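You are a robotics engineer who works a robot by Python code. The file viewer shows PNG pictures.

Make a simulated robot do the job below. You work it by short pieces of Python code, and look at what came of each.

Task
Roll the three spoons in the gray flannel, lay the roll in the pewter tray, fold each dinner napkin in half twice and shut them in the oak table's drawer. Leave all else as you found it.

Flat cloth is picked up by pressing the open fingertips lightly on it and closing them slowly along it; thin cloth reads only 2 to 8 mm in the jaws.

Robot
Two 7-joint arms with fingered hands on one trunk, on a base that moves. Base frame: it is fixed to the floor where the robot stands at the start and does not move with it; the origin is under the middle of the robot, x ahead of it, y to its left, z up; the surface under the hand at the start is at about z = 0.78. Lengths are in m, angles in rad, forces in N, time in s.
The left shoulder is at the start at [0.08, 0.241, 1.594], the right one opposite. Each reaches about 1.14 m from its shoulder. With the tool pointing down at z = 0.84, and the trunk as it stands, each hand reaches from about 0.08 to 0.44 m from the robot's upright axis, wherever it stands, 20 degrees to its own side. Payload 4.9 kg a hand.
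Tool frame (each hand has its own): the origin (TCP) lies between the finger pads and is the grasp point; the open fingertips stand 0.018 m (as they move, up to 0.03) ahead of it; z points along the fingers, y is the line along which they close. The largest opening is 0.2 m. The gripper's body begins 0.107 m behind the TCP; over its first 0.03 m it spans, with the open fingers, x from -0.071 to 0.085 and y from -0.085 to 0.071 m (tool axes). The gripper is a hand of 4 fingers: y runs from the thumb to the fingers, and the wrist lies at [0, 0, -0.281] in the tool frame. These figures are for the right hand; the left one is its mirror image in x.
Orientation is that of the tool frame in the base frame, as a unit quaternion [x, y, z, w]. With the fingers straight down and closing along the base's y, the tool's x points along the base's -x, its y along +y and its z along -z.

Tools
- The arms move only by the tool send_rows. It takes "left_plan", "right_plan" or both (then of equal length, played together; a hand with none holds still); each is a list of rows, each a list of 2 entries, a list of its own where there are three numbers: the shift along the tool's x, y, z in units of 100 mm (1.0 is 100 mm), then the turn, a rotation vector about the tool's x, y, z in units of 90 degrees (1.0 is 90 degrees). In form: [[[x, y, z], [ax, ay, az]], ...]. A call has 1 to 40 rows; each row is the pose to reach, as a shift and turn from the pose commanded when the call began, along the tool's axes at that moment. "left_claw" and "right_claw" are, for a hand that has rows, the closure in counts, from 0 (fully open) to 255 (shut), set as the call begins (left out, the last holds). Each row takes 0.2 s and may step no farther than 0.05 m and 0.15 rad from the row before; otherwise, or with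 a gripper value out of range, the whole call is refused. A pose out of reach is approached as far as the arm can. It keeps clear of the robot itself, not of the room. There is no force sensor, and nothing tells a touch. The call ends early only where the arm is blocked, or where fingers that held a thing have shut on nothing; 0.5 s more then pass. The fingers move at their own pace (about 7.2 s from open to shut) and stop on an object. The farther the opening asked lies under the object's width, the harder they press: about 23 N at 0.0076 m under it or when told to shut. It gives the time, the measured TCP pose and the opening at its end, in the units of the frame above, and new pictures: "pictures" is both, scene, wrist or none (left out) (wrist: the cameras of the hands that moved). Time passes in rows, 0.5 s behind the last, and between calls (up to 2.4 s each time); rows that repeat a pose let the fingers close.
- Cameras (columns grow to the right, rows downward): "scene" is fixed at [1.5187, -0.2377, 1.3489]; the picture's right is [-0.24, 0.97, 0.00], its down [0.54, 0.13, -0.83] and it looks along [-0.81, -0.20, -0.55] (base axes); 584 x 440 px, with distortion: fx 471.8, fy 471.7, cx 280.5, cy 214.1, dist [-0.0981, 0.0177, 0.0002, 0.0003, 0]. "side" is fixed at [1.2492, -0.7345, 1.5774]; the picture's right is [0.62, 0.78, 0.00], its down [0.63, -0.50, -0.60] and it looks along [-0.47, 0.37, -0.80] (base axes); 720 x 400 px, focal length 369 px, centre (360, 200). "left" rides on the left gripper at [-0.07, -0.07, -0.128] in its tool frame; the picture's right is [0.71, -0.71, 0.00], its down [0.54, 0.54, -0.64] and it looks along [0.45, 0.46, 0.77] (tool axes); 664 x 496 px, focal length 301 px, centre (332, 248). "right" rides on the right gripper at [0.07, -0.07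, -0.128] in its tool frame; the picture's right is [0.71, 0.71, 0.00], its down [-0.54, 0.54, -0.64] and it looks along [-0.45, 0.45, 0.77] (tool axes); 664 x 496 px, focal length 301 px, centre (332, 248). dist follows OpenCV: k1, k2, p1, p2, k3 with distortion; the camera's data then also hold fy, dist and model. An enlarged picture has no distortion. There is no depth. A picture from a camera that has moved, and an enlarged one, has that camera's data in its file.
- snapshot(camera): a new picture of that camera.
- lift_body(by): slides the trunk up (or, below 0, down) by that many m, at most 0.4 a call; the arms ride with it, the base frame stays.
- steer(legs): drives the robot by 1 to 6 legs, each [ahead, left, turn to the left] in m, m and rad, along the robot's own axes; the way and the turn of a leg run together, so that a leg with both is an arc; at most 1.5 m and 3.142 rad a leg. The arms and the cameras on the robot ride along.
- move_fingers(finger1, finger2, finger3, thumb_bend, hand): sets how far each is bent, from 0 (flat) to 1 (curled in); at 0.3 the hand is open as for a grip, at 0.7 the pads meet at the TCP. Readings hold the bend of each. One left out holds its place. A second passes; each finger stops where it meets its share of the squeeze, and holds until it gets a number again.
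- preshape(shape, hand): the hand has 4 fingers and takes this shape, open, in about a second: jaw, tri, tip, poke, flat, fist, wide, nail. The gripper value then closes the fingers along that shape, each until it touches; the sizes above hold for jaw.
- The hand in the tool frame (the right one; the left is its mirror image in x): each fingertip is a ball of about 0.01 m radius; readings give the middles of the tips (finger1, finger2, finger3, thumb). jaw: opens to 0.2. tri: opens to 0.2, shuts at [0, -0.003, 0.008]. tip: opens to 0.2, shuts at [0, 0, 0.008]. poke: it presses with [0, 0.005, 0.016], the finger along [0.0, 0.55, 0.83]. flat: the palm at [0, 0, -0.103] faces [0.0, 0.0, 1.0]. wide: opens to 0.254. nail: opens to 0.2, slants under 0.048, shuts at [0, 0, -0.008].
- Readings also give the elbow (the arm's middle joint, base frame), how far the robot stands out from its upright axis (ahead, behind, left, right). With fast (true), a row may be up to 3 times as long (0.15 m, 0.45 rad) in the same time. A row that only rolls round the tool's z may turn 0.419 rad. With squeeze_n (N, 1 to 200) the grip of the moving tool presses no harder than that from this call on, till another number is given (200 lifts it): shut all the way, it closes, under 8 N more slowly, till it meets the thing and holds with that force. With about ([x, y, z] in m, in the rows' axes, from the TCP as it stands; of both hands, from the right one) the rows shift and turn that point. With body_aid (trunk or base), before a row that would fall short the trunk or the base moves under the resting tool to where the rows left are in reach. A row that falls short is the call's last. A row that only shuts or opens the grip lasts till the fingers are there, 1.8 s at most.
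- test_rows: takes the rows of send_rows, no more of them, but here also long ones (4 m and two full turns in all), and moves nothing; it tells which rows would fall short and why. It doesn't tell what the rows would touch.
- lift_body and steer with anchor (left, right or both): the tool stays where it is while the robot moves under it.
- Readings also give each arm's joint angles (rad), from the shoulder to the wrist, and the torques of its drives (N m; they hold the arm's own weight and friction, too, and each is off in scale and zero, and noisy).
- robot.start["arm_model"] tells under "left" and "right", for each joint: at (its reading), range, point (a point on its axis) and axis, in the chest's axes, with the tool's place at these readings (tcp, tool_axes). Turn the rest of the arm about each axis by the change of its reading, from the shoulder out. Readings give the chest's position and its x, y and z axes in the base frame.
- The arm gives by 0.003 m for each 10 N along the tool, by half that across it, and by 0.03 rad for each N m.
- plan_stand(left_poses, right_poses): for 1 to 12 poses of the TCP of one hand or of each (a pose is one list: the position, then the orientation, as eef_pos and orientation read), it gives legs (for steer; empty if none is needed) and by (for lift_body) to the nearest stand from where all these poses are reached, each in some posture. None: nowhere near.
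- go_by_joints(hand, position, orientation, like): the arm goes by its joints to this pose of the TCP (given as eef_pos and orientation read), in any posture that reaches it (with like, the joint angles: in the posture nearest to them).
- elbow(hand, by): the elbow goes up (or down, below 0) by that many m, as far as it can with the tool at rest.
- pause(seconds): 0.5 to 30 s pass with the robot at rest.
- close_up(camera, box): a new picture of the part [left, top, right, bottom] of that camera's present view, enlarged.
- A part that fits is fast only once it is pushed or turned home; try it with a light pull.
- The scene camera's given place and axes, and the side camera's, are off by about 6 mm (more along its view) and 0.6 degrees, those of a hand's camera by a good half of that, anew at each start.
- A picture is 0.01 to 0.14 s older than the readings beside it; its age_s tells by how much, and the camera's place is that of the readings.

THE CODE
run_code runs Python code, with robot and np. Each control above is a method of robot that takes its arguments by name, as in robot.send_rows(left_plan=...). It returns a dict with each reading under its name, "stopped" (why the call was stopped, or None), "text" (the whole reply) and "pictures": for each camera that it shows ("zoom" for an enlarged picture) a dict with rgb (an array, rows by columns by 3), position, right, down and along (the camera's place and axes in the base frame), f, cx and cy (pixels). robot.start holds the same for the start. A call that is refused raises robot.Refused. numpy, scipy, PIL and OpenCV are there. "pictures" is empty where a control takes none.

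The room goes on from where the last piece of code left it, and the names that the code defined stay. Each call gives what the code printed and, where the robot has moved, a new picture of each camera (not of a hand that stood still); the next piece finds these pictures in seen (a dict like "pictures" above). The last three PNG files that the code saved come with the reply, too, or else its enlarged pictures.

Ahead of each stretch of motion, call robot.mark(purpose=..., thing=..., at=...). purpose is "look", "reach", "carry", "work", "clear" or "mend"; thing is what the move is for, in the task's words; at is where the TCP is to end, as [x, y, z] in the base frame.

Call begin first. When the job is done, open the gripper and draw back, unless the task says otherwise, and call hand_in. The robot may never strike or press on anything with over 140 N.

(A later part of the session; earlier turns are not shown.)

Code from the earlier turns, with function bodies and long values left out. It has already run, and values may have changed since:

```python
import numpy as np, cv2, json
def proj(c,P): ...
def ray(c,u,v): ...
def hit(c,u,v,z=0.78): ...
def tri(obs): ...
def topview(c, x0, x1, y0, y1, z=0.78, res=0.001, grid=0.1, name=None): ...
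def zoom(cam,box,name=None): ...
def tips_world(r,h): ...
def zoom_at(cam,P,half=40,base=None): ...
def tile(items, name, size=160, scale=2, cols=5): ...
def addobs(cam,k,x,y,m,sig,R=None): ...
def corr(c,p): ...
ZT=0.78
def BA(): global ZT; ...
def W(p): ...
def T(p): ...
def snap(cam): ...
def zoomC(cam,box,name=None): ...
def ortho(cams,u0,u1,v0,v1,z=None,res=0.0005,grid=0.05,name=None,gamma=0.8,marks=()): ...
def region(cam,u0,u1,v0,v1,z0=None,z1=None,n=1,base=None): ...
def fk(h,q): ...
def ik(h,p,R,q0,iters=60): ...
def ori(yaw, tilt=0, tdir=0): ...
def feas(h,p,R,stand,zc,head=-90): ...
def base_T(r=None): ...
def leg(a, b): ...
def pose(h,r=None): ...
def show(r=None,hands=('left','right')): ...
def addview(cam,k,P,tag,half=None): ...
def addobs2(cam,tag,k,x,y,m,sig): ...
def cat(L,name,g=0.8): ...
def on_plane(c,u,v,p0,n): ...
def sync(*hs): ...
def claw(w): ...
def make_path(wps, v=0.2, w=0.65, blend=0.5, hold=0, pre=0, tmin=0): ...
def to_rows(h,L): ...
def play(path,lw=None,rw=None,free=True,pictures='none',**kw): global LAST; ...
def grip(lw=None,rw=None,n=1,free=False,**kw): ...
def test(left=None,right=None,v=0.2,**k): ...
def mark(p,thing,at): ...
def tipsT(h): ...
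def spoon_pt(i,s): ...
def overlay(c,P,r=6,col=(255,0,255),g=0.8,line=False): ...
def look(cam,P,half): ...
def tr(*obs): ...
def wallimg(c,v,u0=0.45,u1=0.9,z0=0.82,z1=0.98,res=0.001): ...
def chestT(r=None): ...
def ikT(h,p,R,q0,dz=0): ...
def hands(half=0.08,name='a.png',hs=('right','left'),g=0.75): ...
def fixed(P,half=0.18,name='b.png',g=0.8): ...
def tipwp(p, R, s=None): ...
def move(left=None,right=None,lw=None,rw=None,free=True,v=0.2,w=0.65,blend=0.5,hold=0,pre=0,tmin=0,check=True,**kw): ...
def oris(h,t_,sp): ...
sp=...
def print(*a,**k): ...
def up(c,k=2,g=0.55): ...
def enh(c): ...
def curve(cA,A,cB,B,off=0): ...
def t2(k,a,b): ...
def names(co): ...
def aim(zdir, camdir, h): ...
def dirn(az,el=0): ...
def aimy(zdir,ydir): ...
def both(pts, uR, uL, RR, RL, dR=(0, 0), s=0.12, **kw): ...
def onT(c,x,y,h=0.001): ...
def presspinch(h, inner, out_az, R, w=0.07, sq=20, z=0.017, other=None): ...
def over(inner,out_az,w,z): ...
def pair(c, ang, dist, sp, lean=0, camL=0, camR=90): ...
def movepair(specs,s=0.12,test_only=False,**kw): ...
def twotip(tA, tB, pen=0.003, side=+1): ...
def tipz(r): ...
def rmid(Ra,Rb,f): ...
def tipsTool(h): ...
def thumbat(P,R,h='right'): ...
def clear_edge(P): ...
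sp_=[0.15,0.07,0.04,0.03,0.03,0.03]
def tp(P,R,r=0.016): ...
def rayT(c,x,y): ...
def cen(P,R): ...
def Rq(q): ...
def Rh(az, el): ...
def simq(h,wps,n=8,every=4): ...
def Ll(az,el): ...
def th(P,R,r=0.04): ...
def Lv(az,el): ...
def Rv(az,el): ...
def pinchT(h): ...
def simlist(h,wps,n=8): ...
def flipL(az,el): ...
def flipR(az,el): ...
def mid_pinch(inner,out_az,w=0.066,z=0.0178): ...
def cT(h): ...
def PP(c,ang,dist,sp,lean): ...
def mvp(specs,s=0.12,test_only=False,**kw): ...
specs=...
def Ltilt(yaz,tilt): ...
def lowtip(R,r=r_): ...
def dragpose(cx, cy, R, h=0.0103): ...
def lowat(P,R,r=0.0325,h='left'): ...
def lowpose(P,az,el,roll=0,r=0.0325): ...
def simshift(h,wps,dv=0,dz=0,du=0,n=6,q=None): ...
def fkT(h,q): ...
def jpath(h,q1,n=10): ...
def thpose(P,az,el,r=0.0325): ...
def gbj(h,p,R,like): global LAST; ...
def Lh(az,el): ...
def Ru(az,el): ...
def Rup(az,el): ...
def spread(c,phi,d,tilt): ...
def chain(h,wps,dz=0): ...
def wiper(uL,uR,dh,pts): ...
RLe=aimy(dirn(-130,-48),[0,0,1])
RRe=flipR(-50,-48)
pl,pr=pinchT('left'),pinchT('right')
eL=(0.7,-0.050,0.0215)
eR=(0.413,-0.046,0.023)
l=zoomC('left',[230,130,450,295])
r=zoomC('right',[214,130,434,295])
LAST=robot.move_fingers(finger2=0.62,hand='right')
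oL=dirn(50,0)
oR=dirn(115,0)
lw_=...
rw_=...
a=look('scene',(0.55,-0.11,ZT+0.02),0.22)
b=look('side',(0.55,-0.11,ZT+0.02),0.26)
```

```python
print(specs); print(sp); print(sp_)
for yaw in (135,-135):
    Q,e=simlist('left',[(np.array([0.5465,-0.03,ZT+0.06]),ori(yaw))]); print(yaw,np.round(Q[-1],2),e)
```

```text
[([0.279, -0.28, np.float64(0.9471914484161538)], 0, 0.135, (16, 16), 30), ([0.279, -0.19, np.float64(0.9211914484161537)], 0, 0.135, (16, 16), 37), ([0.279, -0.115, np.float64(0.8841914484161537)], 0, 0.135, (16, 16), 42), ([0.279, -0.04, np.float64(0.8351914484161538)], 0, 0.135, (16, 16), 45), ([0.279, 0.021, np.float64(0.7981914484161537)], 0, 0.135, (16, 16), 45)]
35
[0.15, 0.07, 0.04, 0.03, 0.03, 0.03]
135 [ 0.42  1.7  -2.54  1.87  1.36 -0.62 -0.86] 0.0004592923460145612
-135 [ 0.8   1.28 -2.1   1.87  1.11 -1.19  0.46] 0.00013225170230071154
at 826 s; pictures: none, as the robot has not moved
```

```python
def simz(h,wps,dz,n=6,q=None,start=None):
    q=np.array(LAST[h+'_joint angles']) if q is None else q; p0,R0_=pose(h) if start is None else start; out=[];E=0
    for z_ in np.linspace(0,dz,5): q,e,el=ikT(h,p0,R0_,q,z_)
    for w_ in wps:
        for f in np.linspace(0,1,n+1)[1:]:
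            q,e,el=ikT(h,p0+(w_[0]-p0)*f,rmid(R0_,w_[1],f),q,dz); E=max(E,e)
        out.append(np.r_[q,el]); p0,R0_=w_[0],w_[1]
    return np.round(out,2),round(E,4)
um=0.5465; uc=0.50
def f2specs(um,vm,uc):
    return [([um,vm,ZT+0.022],90,0.135,(28,0),0),([um,vm,ZT+0.07],90,0.135,(22,8),0),([um-0.01,vm-0.02,ZT+0.15],80,0.135,(16,16),0),([um-0.025,vm-0.08,ZT+0.205],45,0.135,(16,16),8),([uc,-0.305,ZT+0.195],0,0.135,(16,16),20),
      ([uc,-0.28,ZT+0.168],0,0.135,(16,16),30),([uc,-0.19,ZT+0.142],0,0.135,(16,16),37),([uc,-0.115,ZT+0.105],0,0.135,(16,16),42),([uc,-0.04,ZT+0.056],0,0.135,(16,16),45),([uc,0.012,ZT+0.019],0,0.135,(16,16),45)]
np.set_printoptions(linewidth=160,suppress=True)
for camL,yaw in ((-90,135),(0,-135)):
    L=[pair(*x,camL=camL,camR=90) for x in f2specs(um,-0.113,uc)]
    print(camL,*simz('left',[(np.array([um,-0.03,ZT+0.06]),ori(yaw))]+[x[0] for x in L],-0.12),sep='\n')
print(*simz('right',[(np.array([0.42,-0.15,ZT+0.1]),ori(20)),(np.array([um,-0.2,ZT+0.02]),ori(45))]+[x[1] for x in L],-0.12),sep='\n')
```

```text
-90
[[ 0.4   1.99 -2.53  2.04  1.62 -0.55 -0.96  0.75  0.05  1.47]
 [ 0.53  1.76 -2.49  2.25  0.48 -0.99 -0.13  0.82  0.05  1.37]
 [ 0.51  1.93 -2.45  2.27  0.73 -0.83 -0.23  0.8   0.06  1.44]
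 [ 0.58  2.13 -2.35  2.24  1.19 -0.6  -0.77  0.8   0.1   1.53]
 [ 0.71  2.13 -2.21  2.07  1.53 -0.59 -1.84  0.84  0.13  1.54]
 [ 0.73  1.8  -2.01  1.67  1.57 -0.68 -2.96  0.88  0.1   1.4 ]
 [ 0.75  1.86 -2.17  1.79  1.29 -0.44 -2.73  0.88  0.11  1.42]
 [ 0.97  1.67 -2.08  2.09  0.65 -0.66 -2.38  0.96  0.16  1.34]
 [ 1.12  1.48 -2.15  2.26  0.3  -0.82 -2.32  1.    0.22  1.25]
 [ 1.27  1.32 -2.32  2.35 -0.   -0.89 -2.33  1.01  0.29  1.18]
 [ 1.36  1.25 -2.46  2.36 -0.16 -0.89 -2.33  1.01  0.34  1.14]]
0.0257
0
[[ 0.75  1.6  -2.08  2.04  1.35 -1.11  0.55  0.89  0.1   1.31]
 [ 0.81  1.48 -2.24  2.25  0.51 -1.19  1.01  0.91  0.12  1.25]
 [ 0.81  1.59 -2.14  2.27  0.77 -1.15  0.93  0.91  0.11  1.31]
 [ 0.83  1.8  -2.01  2.24  1.17 -1.01  0.57  0.91  0.12  1.4 ]
 [ 0.84  1.93 -1.99  2.07  1.43 -0.84 -0.31  0.9   0.14  1.46]
 [ 0.75  1.74 -1.94  1.59  1.7  -0.76 -1.61  0.89  0.1   1.38]
 [ 0.81  1.75 -2.04  1.79  1.26 -0.57 -1.25  0.91  0.12  1.38]
 [ 1.    1.59 -2.02  2.09  0.69 -0.71 -0.92  0.97  0.18  1.31]
 [ 1.16  1.42 -2.11  2.26  0.34 -0.84 -0.85  1.    0.24  1.23]
 [ 1.32  1.27 -2.3   2.35  0.03 -0.89 -0.85  1.01  0.31  1.16]
 [ 1.42  1.2  -2.45  2.36 -0.13 -0.88 -0.85  1.01  0.36  1.13]]
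0.0005
[[ 0.15  0.82 -0.96  1.52  0.71 -1.96 -0.97  0.11  0.1   1.03]
 [-0.17  0.99 -1.01  0.94  0.79 -1.61 -1.42  0.23  0.07  1.09]
 [-0.14  0.96 -1.02  1.05  0.78 -1.66 -1.38  0.22  0.07  1.08]
 [-0.19  1.05 -0.95  0.93  0.9  -1.76 -1.43  0.24  0.06  1.12]
 [-0.2   1.17 -0.84  0.8   1.01 -1.89 -1.35  0.24  0.04  1.17]
 [ 0.    1.04 -0.7   1.17  0.96 -1.86 -0.78  0.16  0.04  1.12]
 [ 0.09  0.86 -0.67  1.46  0.57 -1.67 -0.12  0.12  0.08  1.05]
 [ 0.16  0.7  -0.75  1.66  0.4  -1.57 -0.12  0.11  0.13  1.  ]
 [ 0.26  0.44 -0.87  1.96  0.18 -1.55 -0.13  0.1   0.23  0.93]
 [ 0.37  0.15 -0.98  2.12 -0.05 -1.45 -0.25  0.13  0.35  0.88]
 [ 0.4  -0.24 -0.92  2.2  -0.23 -1.22 -0.49  0.19  0.51  0.88]
 [ 0.33 -0.43 -0.81  2.21 -0.28 -1.08 -0.57  0.21  0.59  0.9 ]]
0.0005
at 826 s; pictures: none, as the robot has not moved
```

```python
sL,eL_=mid_pinch((um,-0.050),90,z=0.0182); sR,eR_=mid_pinch((um,-0.177),-90,z=0.0182); print(sL,eL_,sR,eR_)
mark('reach','red dinner napkin',sL)
move(left=[(sL+[0,0,0.15],ori(-135))],right=[(np.array([0.33,-0.17,ZT+0.235]),ori(35,12,-30))],lw=0.066,rw=0.066,v=0.2,w=0.8)
LAST=robot.lift_body(by=-0.12); sync(); show()
print(tipsT('left')-[0,0,ZT])
a=look('scene',(0.55,-0.11,ZT+0.02),0.22); b=look('side',(0.55,-0.11,ZT+0.02),0.26)
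cat([a['rgb'],b['rgb']],'a.png',0.7)
l=snap('left'); ortho([l],0.42,0.68,-0.22,0.04,name='b.png',marks=[(um,-0.05),(um,-0.177)])
```

```text
[ 0.5465     -0.01959441  0.79739145] [ 0.5465     -0.0405      0.79739145] [ 0.5465     -0.20740559  0.79739145] [ 0.5465     -0.1865      0.79739145]
rows 13 err mm/deg {'left': ([-0.1, 0.8, -1.1], np.float64(0.1)), 'right': ([-0.1, 0.1, 0.2], np.float64(0.3))} w {'left': 0.0654, 'right': 0.0654}
t 832.7 stopped None base [ 0.366  0.522 -1.567] chest z 1.319
left [ 0.5463 -0.0189  0.8271] y [-0.71 -0.71  0.  ] z [-0. -0. -1.] w 0.0654 jaw q [ 0.82  1.48 -2.02  2.08  1.25 -1.23  0.55] elb [0.91 0.12 1.26]
right [ 0.33   -0.1695  0.8951] y [0.81 0.58 0.09] z [ 0.19 -0.1  -0.98] w 0.0654 jaw q [ 0.17  0.56 -0.56  1.76  0.47 -2.01 -1.58] elb [0.11 0.18 0.96]
[[ 0.51621763  0.01093591  0.03906421]
 [ 0.51684331 -0.04845821  0.04027955]
 [ 0.57602833 -0.04889512  0.03965323]
 [ 0.57695765  0.01163407  0.03953496]]
a.png [(443, 584), (400, 720)]
at 833 s; pictures: scene, right, left, side, a.png, b.png
```

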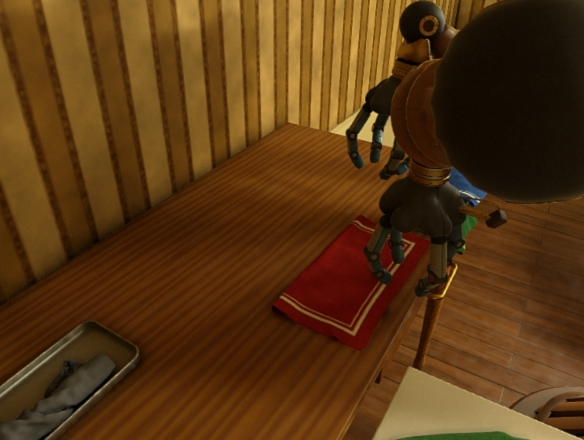

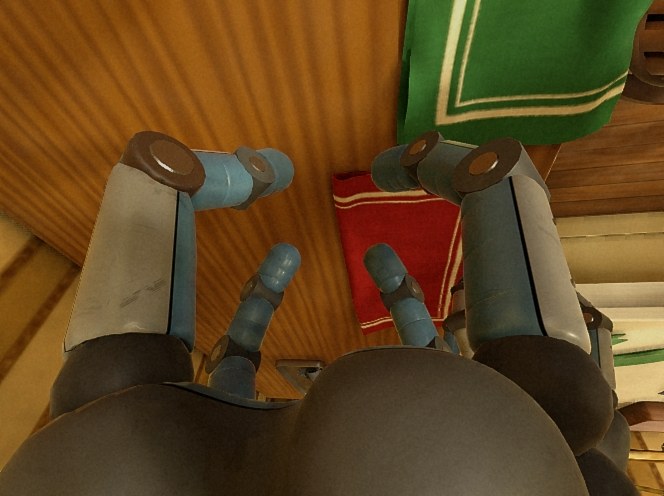

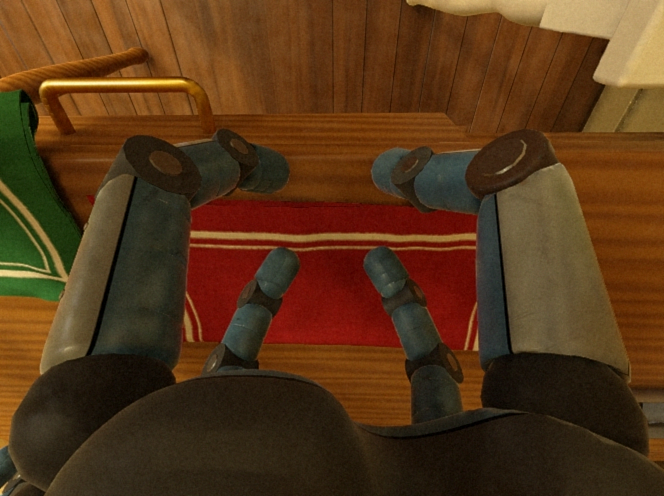

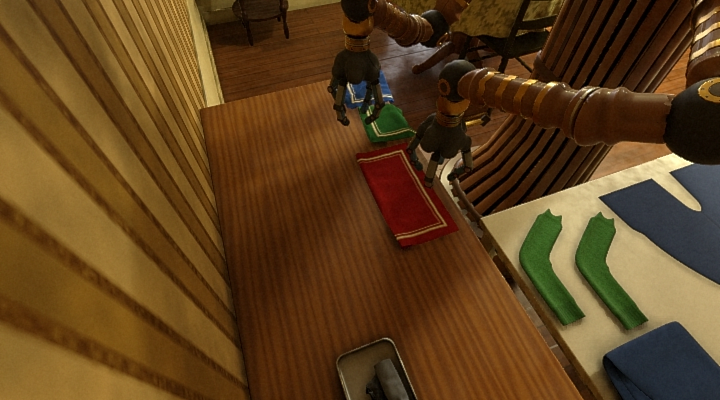

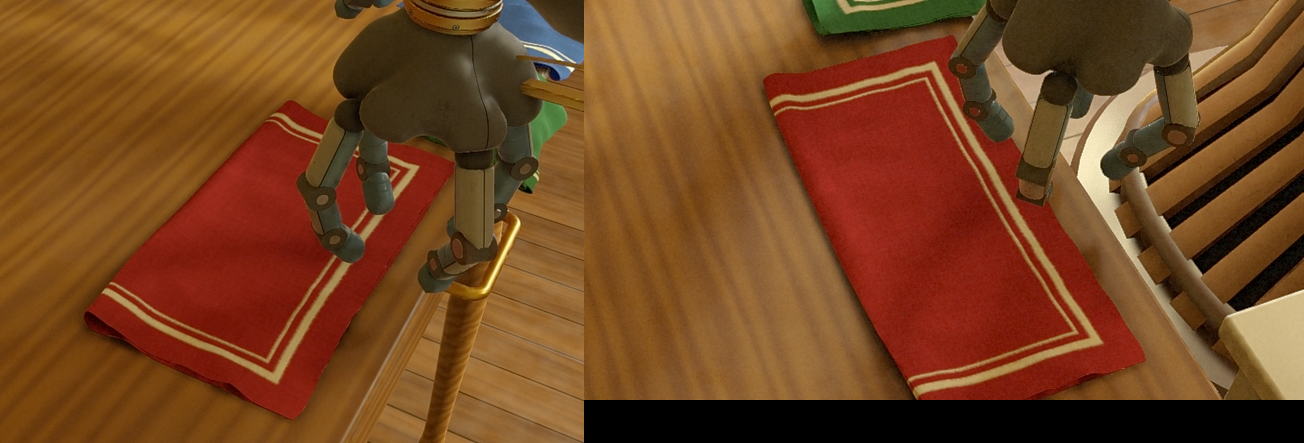

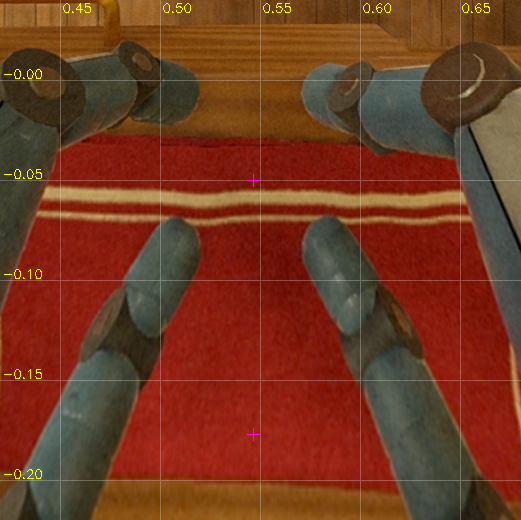

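```python
sL,eL_=mid_pinch((um,-0.051),90,z=0.0182); RL2=ori(-135)
mark('reach','red dinner napkin',sL)
move(left=[(sL,RL2)],v=0.04,free=False)
mark('work','red dinner napkin',eL_)
move(left=[(eL_,RL2)],lw=0,tmin=2.2,hold=2,squeeze_n=20)
show(); print(tipsT('left')-[0,0,ZT])
a=look('scene',(0.55,-0.09,ZT+0.02),0.16); b=look('side',(0.55,-0.11,ZT+0.02),0.22)
cat([a['rgb'],b['rgb']],'a.png',0.7)
l=zoomC('left',[220,130,440,295]); cat([l['rgb']],'b.png',0.6)
```

```text
rows 7 err mm/deg {'left': ([-0.3, -0.8, 1.8], np.float64(0.5))} w {'left': 0.066}
rows 13 err mm/deg {'left': ([-0.8, -0.2, 3.2], np.float64(0.0))} w {'left': 0.0019}
t 840.1 stopped None base [ 0.366  0.522 -1.567] chest z 1.3179
left [ 0.5457 -0.0417  0.8006] y [-0.71 -0.71  0.  ] z [ 0.  0. -1.] w 0.0019 jaw q [ 0.79  1.45 -2.04  1.99  1.25 -1.2   0.5 ] elb [0.9  0.11 1.25]
right [ 0.3298 -0.1697  0.8946] y [0.81 0.58 0.09] z [ 0.19 -0.11 -0.98] w 0.0654 jaw q [ 0.17  0.56 -0.56  1.75  0.47 -2.01 -1.58] elb [0.11 0.18 0.96]
[[ 0.53625897 -0.03285002  0.01260855]
 [ 0.53398316 -0.05151605  0.01350855]
 [ 0.55258249 -0.04806425  0.01400855]
 [ 0.55358244 -0.03378139  0.01380855]]
a.png [(443, 584), (400, 720)]
b.png [(496, 664)]
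at 840 s; pictures: scene, left, side, a.png, b.png
```

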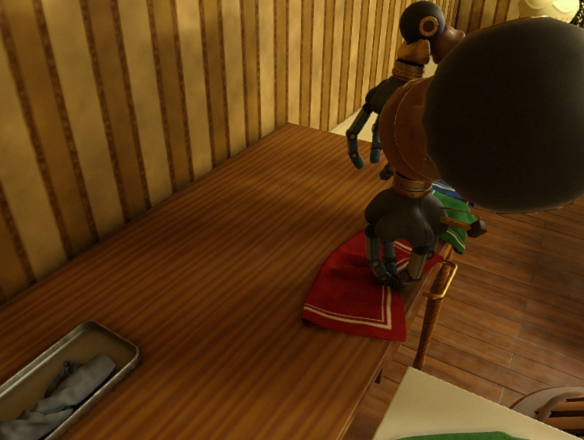

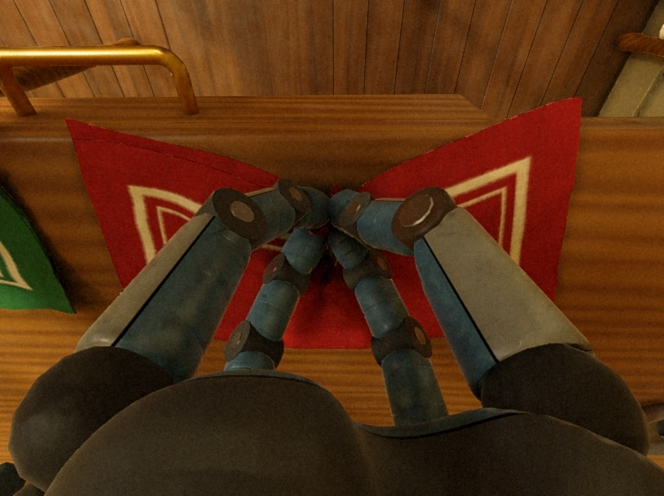

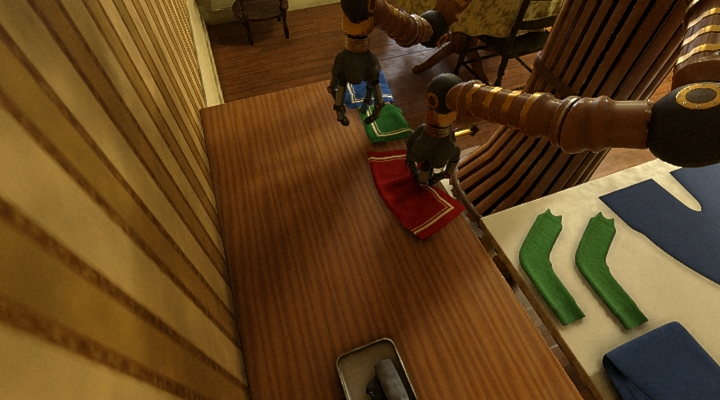

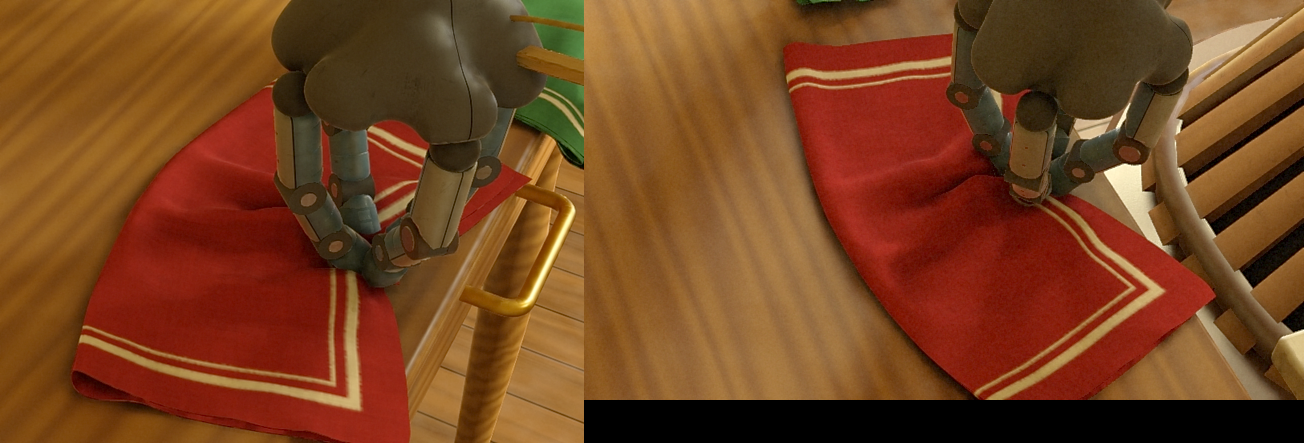

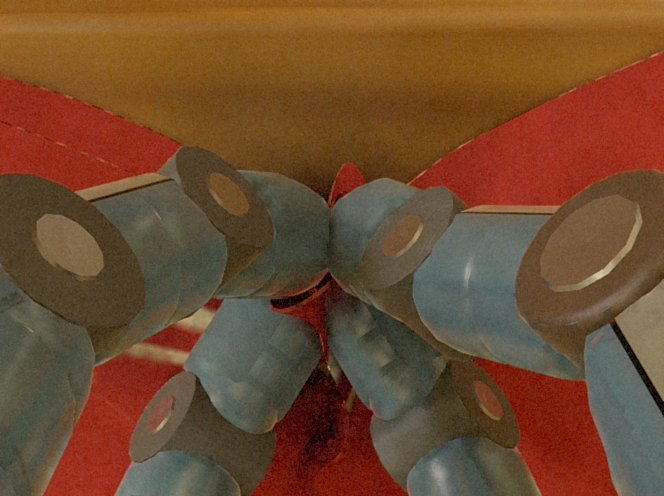

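```python
def PP(c,ang,dist,sp,lean): return pair(c,ang,dist,sp,lean,camL=0,camR=90)
wl=PP([um-0.001,-0.0415-0.0675,ZT+0.021],90,0.135,(28,0),0)[0]
mark('reach','red dinner napkin',sR)
test(left=[wl,wl],right=[(np.array([0.46,-0.21,ZT+0.09]),ori(42,4,-30)),(sR+[0,0,0.035],ori(45))])
move(left=[wl,wl],right=[(np.array([0.46,-0.21,ZT+0.09]),ori(42,4,-30)),(sR+[0,0,0.035],ori(45))],v=0.15,w=0.5)
show(); print(tipsT('right')-[0,0,ZT])
a=look('scene',(0.55,-0.09,ZT+0.02),0.2); b=look('side',(0.55,-0.11,ZT+0.02),0.24)
cat([a['rgb'],b['rgb']],'a.png',0.7)
r=snap('right'); ortho([r],0.40,0.70,-0.24,-0.02,z=ZT+0.006,name='b.png',marks=[(um,-0.177)])
l=zoomC('left',[220,130,440,295]); cat([l['rgb']],'c.png',0.6)
```

```text
TEST 9 every row is in reach
left fingertips at the last pose, as now bent (base frame): [[0.851, -0.181, 0.792], [0.844, -0.196, 0.801], [0.862, -0.199, 0.8], [0.867, -0.187, 0.793]]
right fingertips at the last pose, as now bent (base frame): [[0.787, -0.312, 0.823], [0.843, -0.331, 0.823], [0.825, -0.388, 0.823], [0.768, -0.368, 0.823]]
rows 11 err mm/deg {'left': ([0.4, 0.6, -3.0], np.float64(0.2)), 'right': ([0.2, -0.5, -0.7], np.float64(0.1))} w {'left': 0.0006, 'right': 0.0654}
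t 842.7 stopped None base [ 0.366  0.522 -1.567] chest z 1.3186
left [ 0.5459 -0.0372  0.8043] y [-0.71 -0.63  0.33] z [-0.   -0.47 -0.88] w 0.0006 jaw q [ 0.9   1.37 -2.2   2.27  0.47 -1.27  0.91] elb [0.93 0.15 1.21]
right [ 0.5467 -0.2079  0.8317] y [ 0.71  0.71 -0.  ] z [-0.  0. -1.] w 0.0654 jaw q [-0.29  0.91 -0.63  1.    0.49 -1.77 -1.53] elb [0.26 0.09 1.07]
[[ 0.51699048 -0.17855495  0.04477976]
 [ 0.57688126 -0.17785847  0.04446349]
 [ 0.57764915 -0.23782057  0.04483446]
 [ 0.51669589 -0.23689172  0.04505355]]
a.png [(443, 584), (400, 720)]
c.png [(496, 664)]
at 843 s; pictures: scene, right, left, side, a.png, b.png, c.png
```

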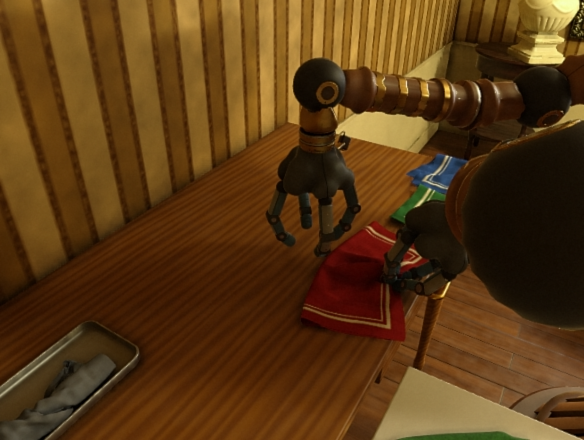

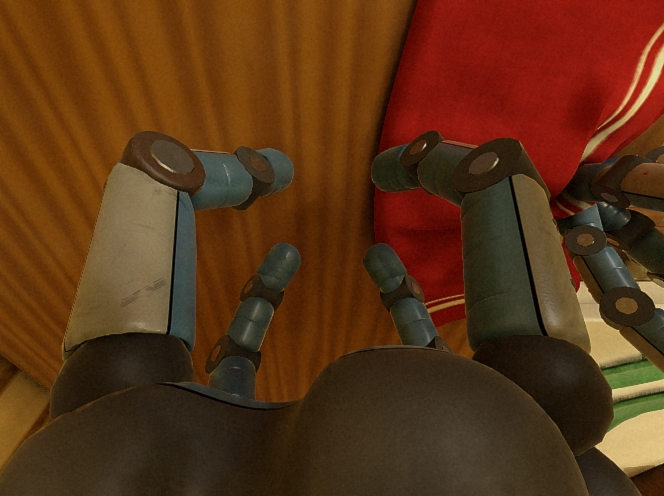

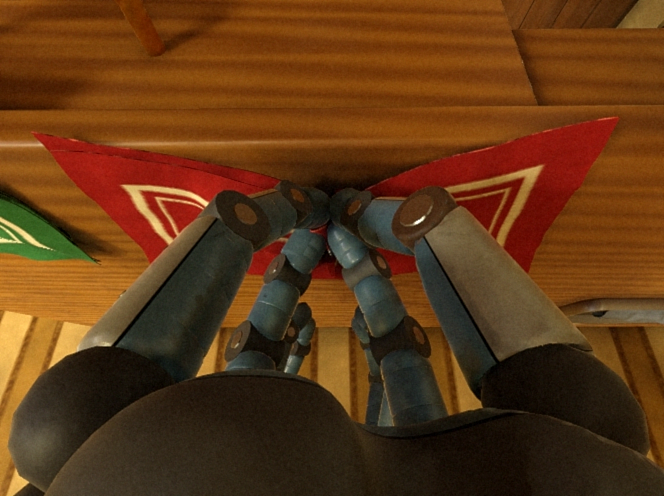

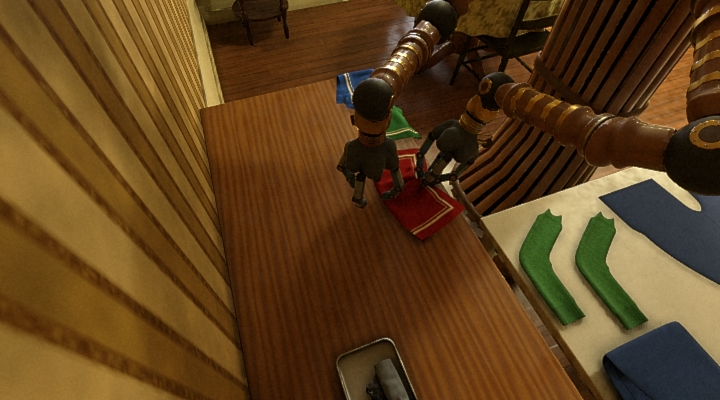

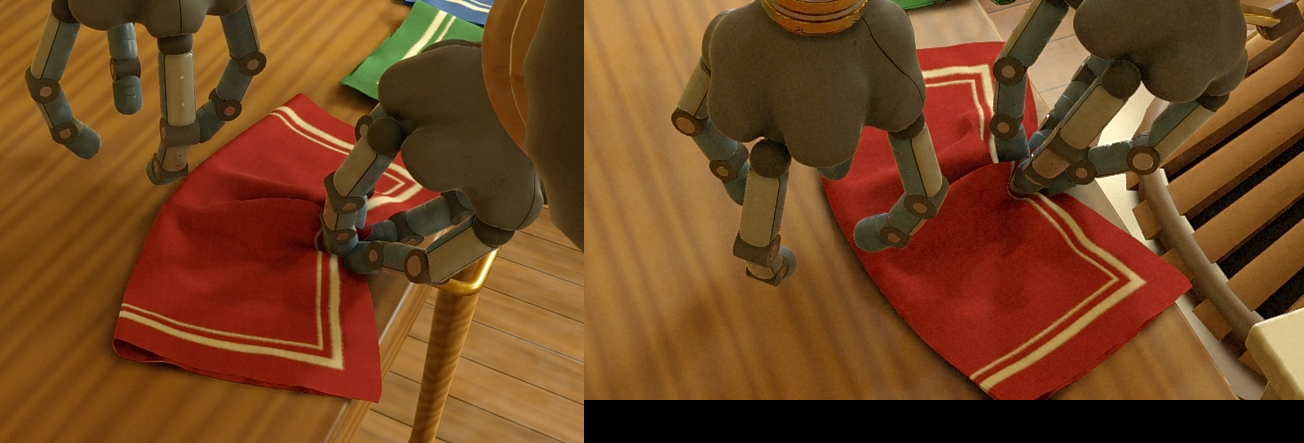

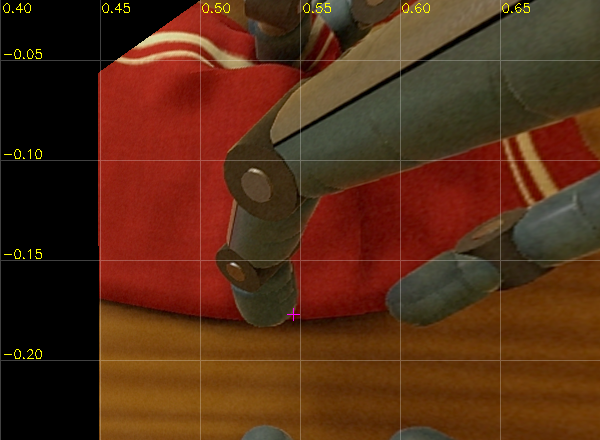

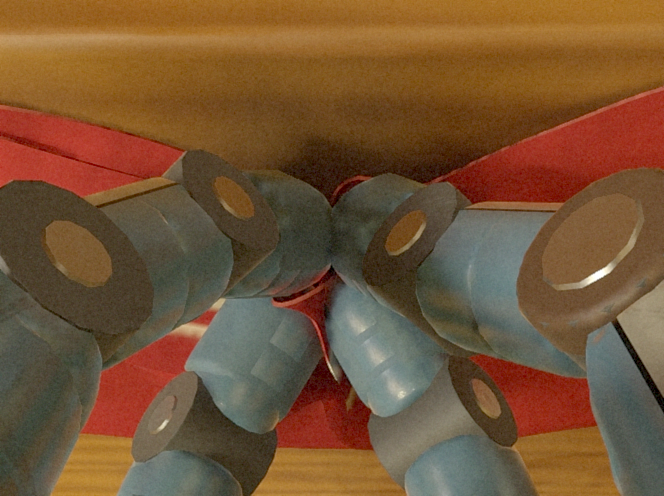

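```python
l=snap('left')
onT(l,33,132,0.002); onT(l,620,117,0.002)
onT(a,303,94,0.008); onT(a,113,347,0.008); onT(a,378,403,0.001)
ortho([a,b],0.36,0.74,-0.24,0.04,z=ZT+0.006,name='b.png',marks=[(um,-0.162)]); ortho([b,a],0.36,0.74,-0.24,0.04,z=ZT+0.006,name='c.png',marks=[(um,-0.162)])
r2=zoomC('right',[500,130,664,260]); l2=zoomC('left',[290,160,380,260]); cat([r2['rgb'],l2['rgb']],'a.png',0.55)
```

```text
[0.4231 0.0115]
[0.6575 0.0192]
[ 0.3823 -0.1464]
[ 0.7116 -0.1367]
[0.66   0.0189]
a.png [(496, 664), (496, 664)]
at 843 s; pictures: b.png, c.png, a.png
```

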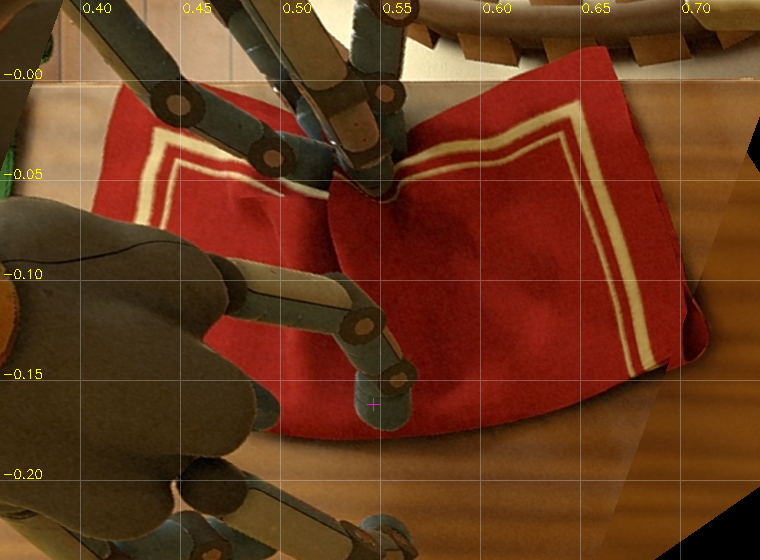

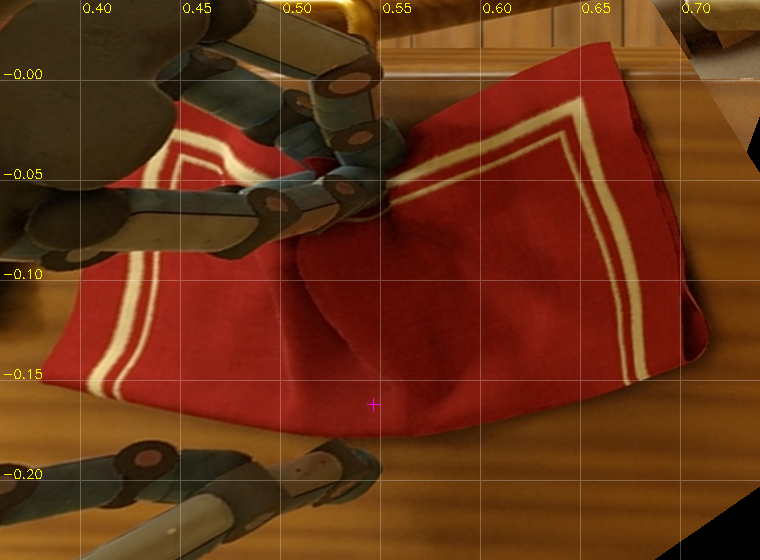

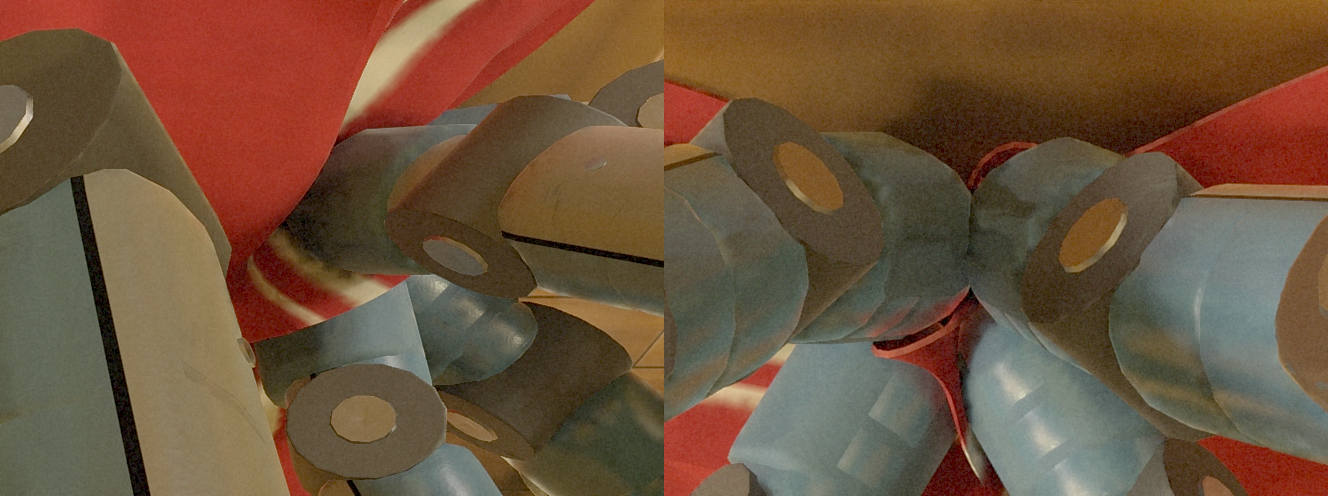

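```python
sR,eR_=mid_pinch((0.548,-0.161),-90,z=0.0182); RR2=ori(45)
mark('reach','red dinner napkin',sR)
move(right=[(sR+[0,0,0.016],RR2),(sR,RR2,0.03)],v=0.06,free=False)
mark('work','red dinner napkin',eR_)
move(right=[(eR_,RR2)],rw=0,tmin=2.2,hold=2,squeeze_n=20)
show(); print(cT('left'),cT('right'))
a=look('scene',(0.55,-0.09,ZT+0.02),0.2); b=look('side',(0.55,-0.11,ZT+0.02),0.24)
cat([a['rgb'],b['rgb']],'a.png',0.7)
r2=zoomC('right',[220,130,440,295]); cat([r2['rgb']],'b.png',0.6)
```

```text
rows 8 err mm/deg {'right': ([0.0, -0.2, 2.1], np.float64(0.1))} w {'right': 0.066}
rows 13 err mm/deg {'right': ([0.4, -2.7, 5.5], np.float64(0.7))} w {'right': 0.0}
t 850.4 stopped None base [ 0.366  0.522 -1.567] chest z 1.3186
left [ 0.546  -0.037   0.8043] y [-0.71 -0.63  0.33] z [-0.   -0.47 -0.88] w 0.0006 jaw q [ 0.9   1.37 -2.2   2.27  0.47 -1.27  0.9 ] elb [0.93 0.15 1.21]
right [ 0.5484 -0.1732  0.8029] y [ 0.71  0.71 -0.  ] z [ 0.01 -0.01 -1.  ] w 0.0 jaw q [-0.27  0.81 -0.65  1.11  0.46 -1.77 -1.49] elb [0.24 0.11 1.03]
[ 0.5443589  -0.04114066  0.01678257] [ 0.54936473 -0.17155119  0.01214816]
a.png [(443, 584), (400, 720)]
b.png [(496, 664)]
at 850 s; pictures: scene, right, side, a.png, b.png
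```

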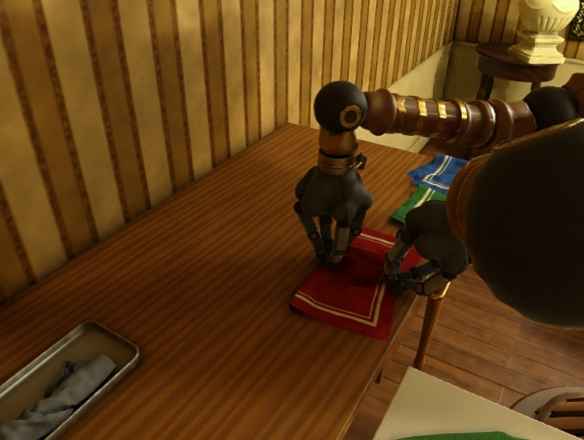

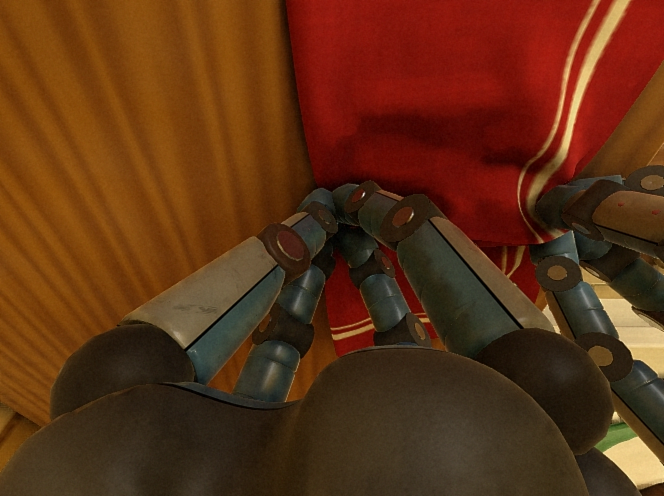

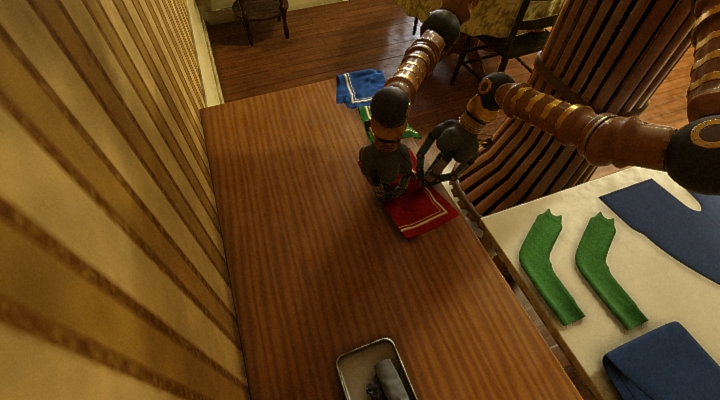

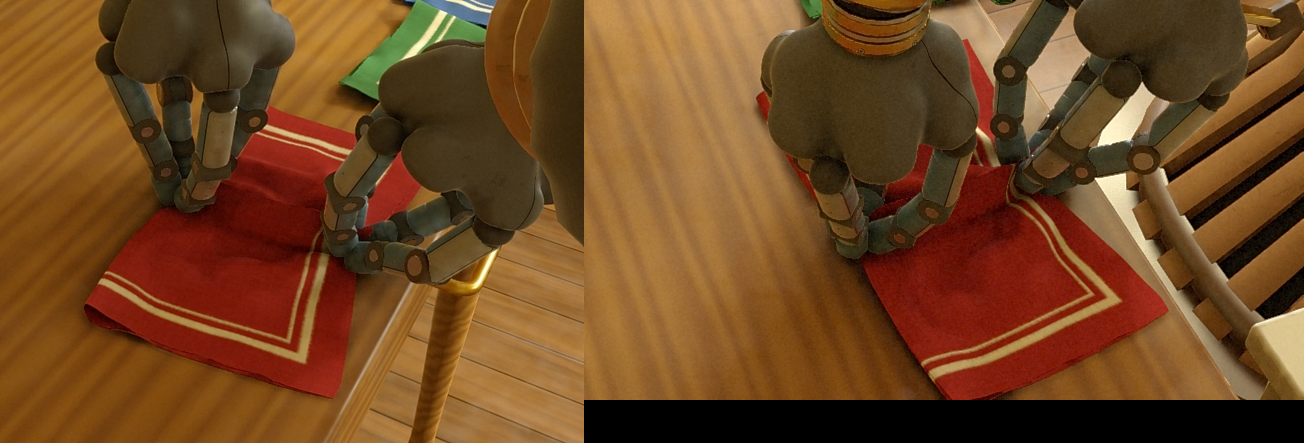

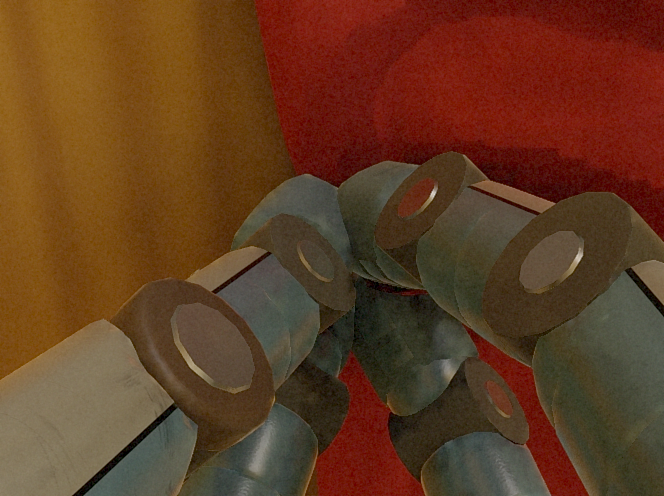

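```python
vm=-0.1065
mark('work','red dinner napkin',(0.547,vm,ZT+0.07))
mvp([([0.547,vm,ZT+0.035],90,0.131,(27,2),0),([0.547,vm,ZT+0.075],90,0.134,(22,8),0)],s=0.06)
show(); print(cT('left'),cT('right')); print(np.round(tipsTool('right'),4))
a=look('scene',(0.55,-0.10,ZT+0.04),0.18); b=look('side',(0.55,-0.11,ZT+0.04),0.24)
cat([a['rgb'],b['rgb']],'a.png',0.7)
r2=zoomC('right',[220,130,440,295]); l2=zoomC('left',[220,110,440,275]); cat([l2['rgb'],r2['rgb']],'b.png',0.6)
```

```text
rows 8 err mm/deg {'left': ([0.0, 0.2, -0.4], np.float64(0.3)), 'right': ([-0.2, 2.3, -6.3], np.float64(0.8))} w {'left': 0.0006, 'right': 0.0}
t 852.3 stopped None base [ 0.366  0.522 -1.567] chest z 1.3186
left [ 0.547  -0.0363  0.8612] y [-0.71 -0.65  0.26] z [ 0.   -0.38 -0.93] w 0.0006 jaw q [ 0.89  1.48 -2.07  2.31  0.75 -1.28  0.83] elb [0.93 0.14 1.26]
right [ 0.5468 -0.1723  0.8558] y [0.71 0.7  0.1 ] z [-0.01  0.15 -0.99] w 0.0 jaw q [-0.31  0.93 -0.58  0.99  0.58 -1.91 -1.52] elb [0.26 0.09 1.08]
[ 0.54558255 -0.03927397  0.07339788] [ 0.54766226 -0.16885507  0.06544485]
[[ 0.0109 -0.0013  0.0113]
 [-0.      0.0149  0.0098]
 [-0.0085  0.0016  0.0129]
 [-0.0001 -0.0078  0.0122]]
a.png [(443, 584), (400, 720)]
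b.png [(496, 664), (496, 664)]
at 852 s; pictures: scene, right, left, side, a.png, b.png
```

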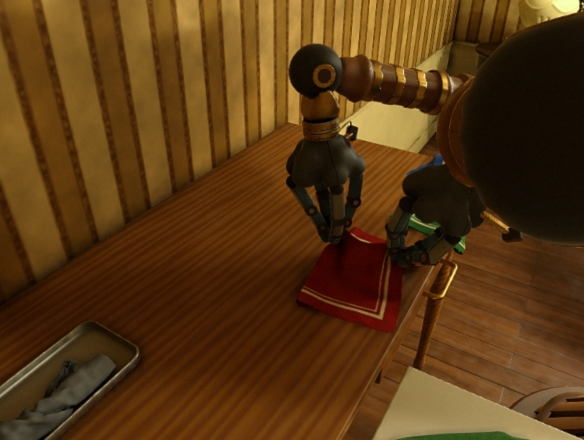

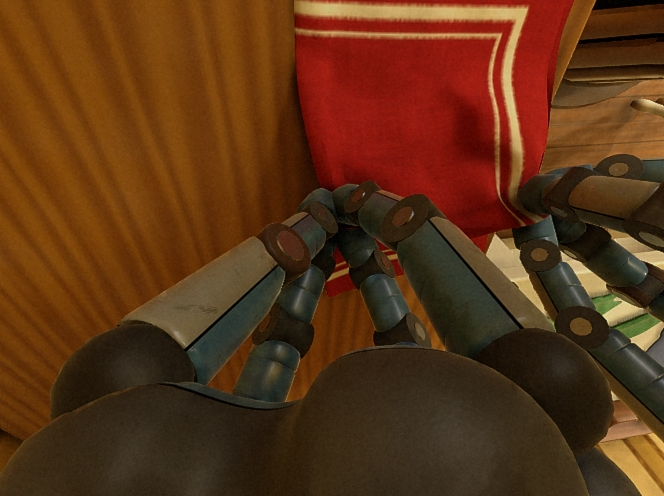

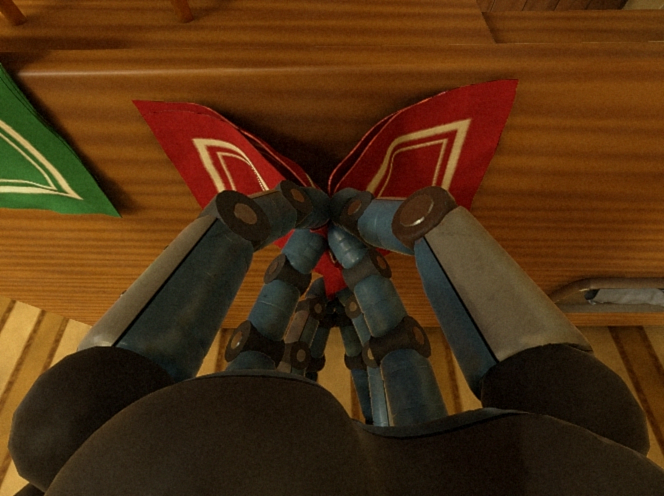

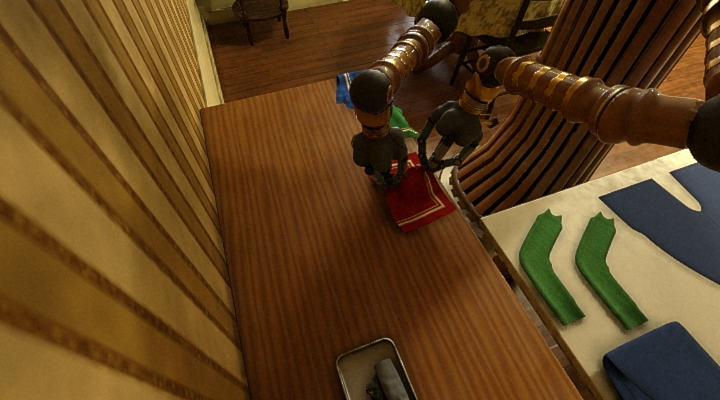

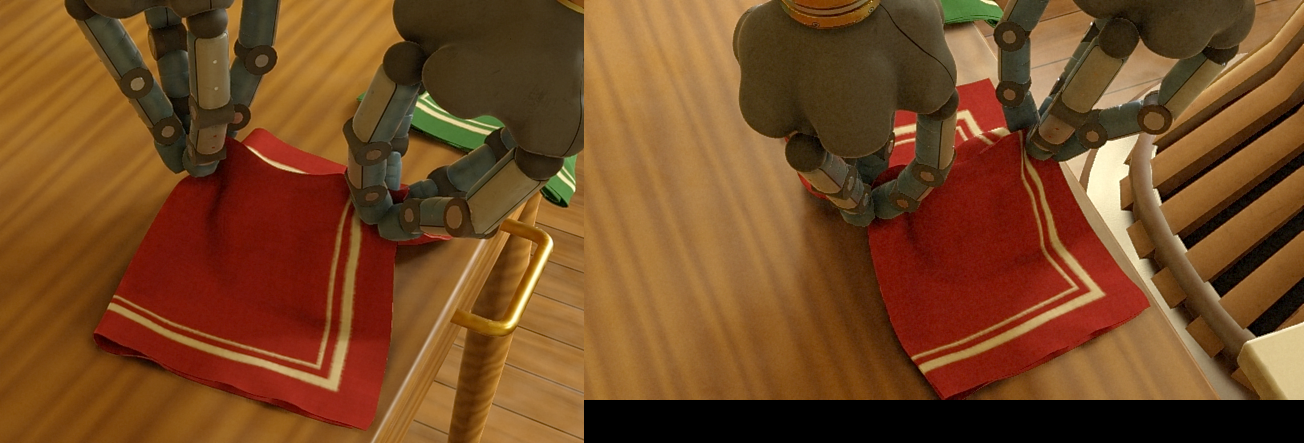

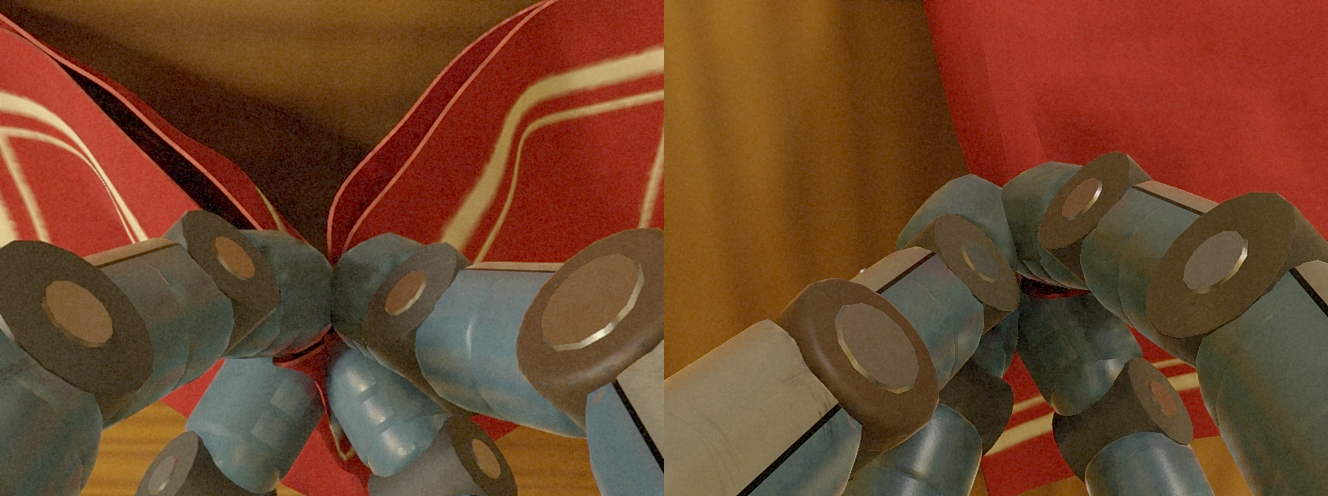

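```python
uc=0.50
sp2=[([0.545,vm-0.008,ZT+0.15],86,0.136,(17,15),0),([0.53,vm-0.06,ZT+0.205],55,0.137,(16,16),6),([0.51,-0.25,ZT+0.21],18,0.137,(16,16),14),([uc,-0.305,ZT+0.198],0,0.137,(16,16),20)]
mvp(sp2,test_only=True)
mark('work','red dinner napkin',sp2[-1][0])
mvp(sp2,s=0.10,w=0.5,hold=3)
show(); print(cT('left'),cT('right'))
a=look('scene',(uc,-0.305,ZT+0.11),0.17); b=look('side',(uc,-0.305,ZT+0.11),0.24)
cat([a['rgb'],b['rgb']],'a.png',0.7)
```

```text
TEST 17 every row is in reach
left fingertips at the last pose, as now bent (base frame): [[0.806, -0.443, 0.971], [0.79, -0.435, 0.976], [0.788, -0.452, 0.981], [0.801, -0.459, 0.978]]
right fingertips at the last pose, as now bent (base frame): [[0.675, -0.4, 0.974], [0.673, -0.417, 0.983], [0.659, -0.413, 0.975], [0.663, -0.4, 0.971]]
rows 26 err mm/deg {'left': ([-0.1, -0.7, 0.2], np.float64(0.4)), 'right': ([-0.6, 0.1, 0.9], np.float64(0.2))} w {'left': 0.0, 'right': 0.0}
t 857.8 stopped None base [ 0.366  0.522 -1.567] chest z 1.3203
left [ 0.5706 -0.3031  0.9846] y [-0.68  0.73 -0.06] z [-0.28 -0.33 -0.9 ] w 0.0 jaw q [ 0.8   1.65 -1.83  1.62  1.57 -0.86 -1.58] elb [0.9  0.11 1.35]
right [ 0.4287 -0.3022  0.9853] y [ 0.68 -0.6   0.43] z [ 0.27 -0.33 -0.9 ] w 0.0 jaw q [ 0.04  0.82 -0.58  1.5   0.51 -1.72 -0.15] elb [0.14 0.09 1.04]
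[ 0.56846535 -0.30476549  0.19654666] [ 0.4337587  -0.30708318  0.19682301]
a.png [(443, 584), (400, 720)]
at 858 s; pictures: scene, right, left, side, a.png
```

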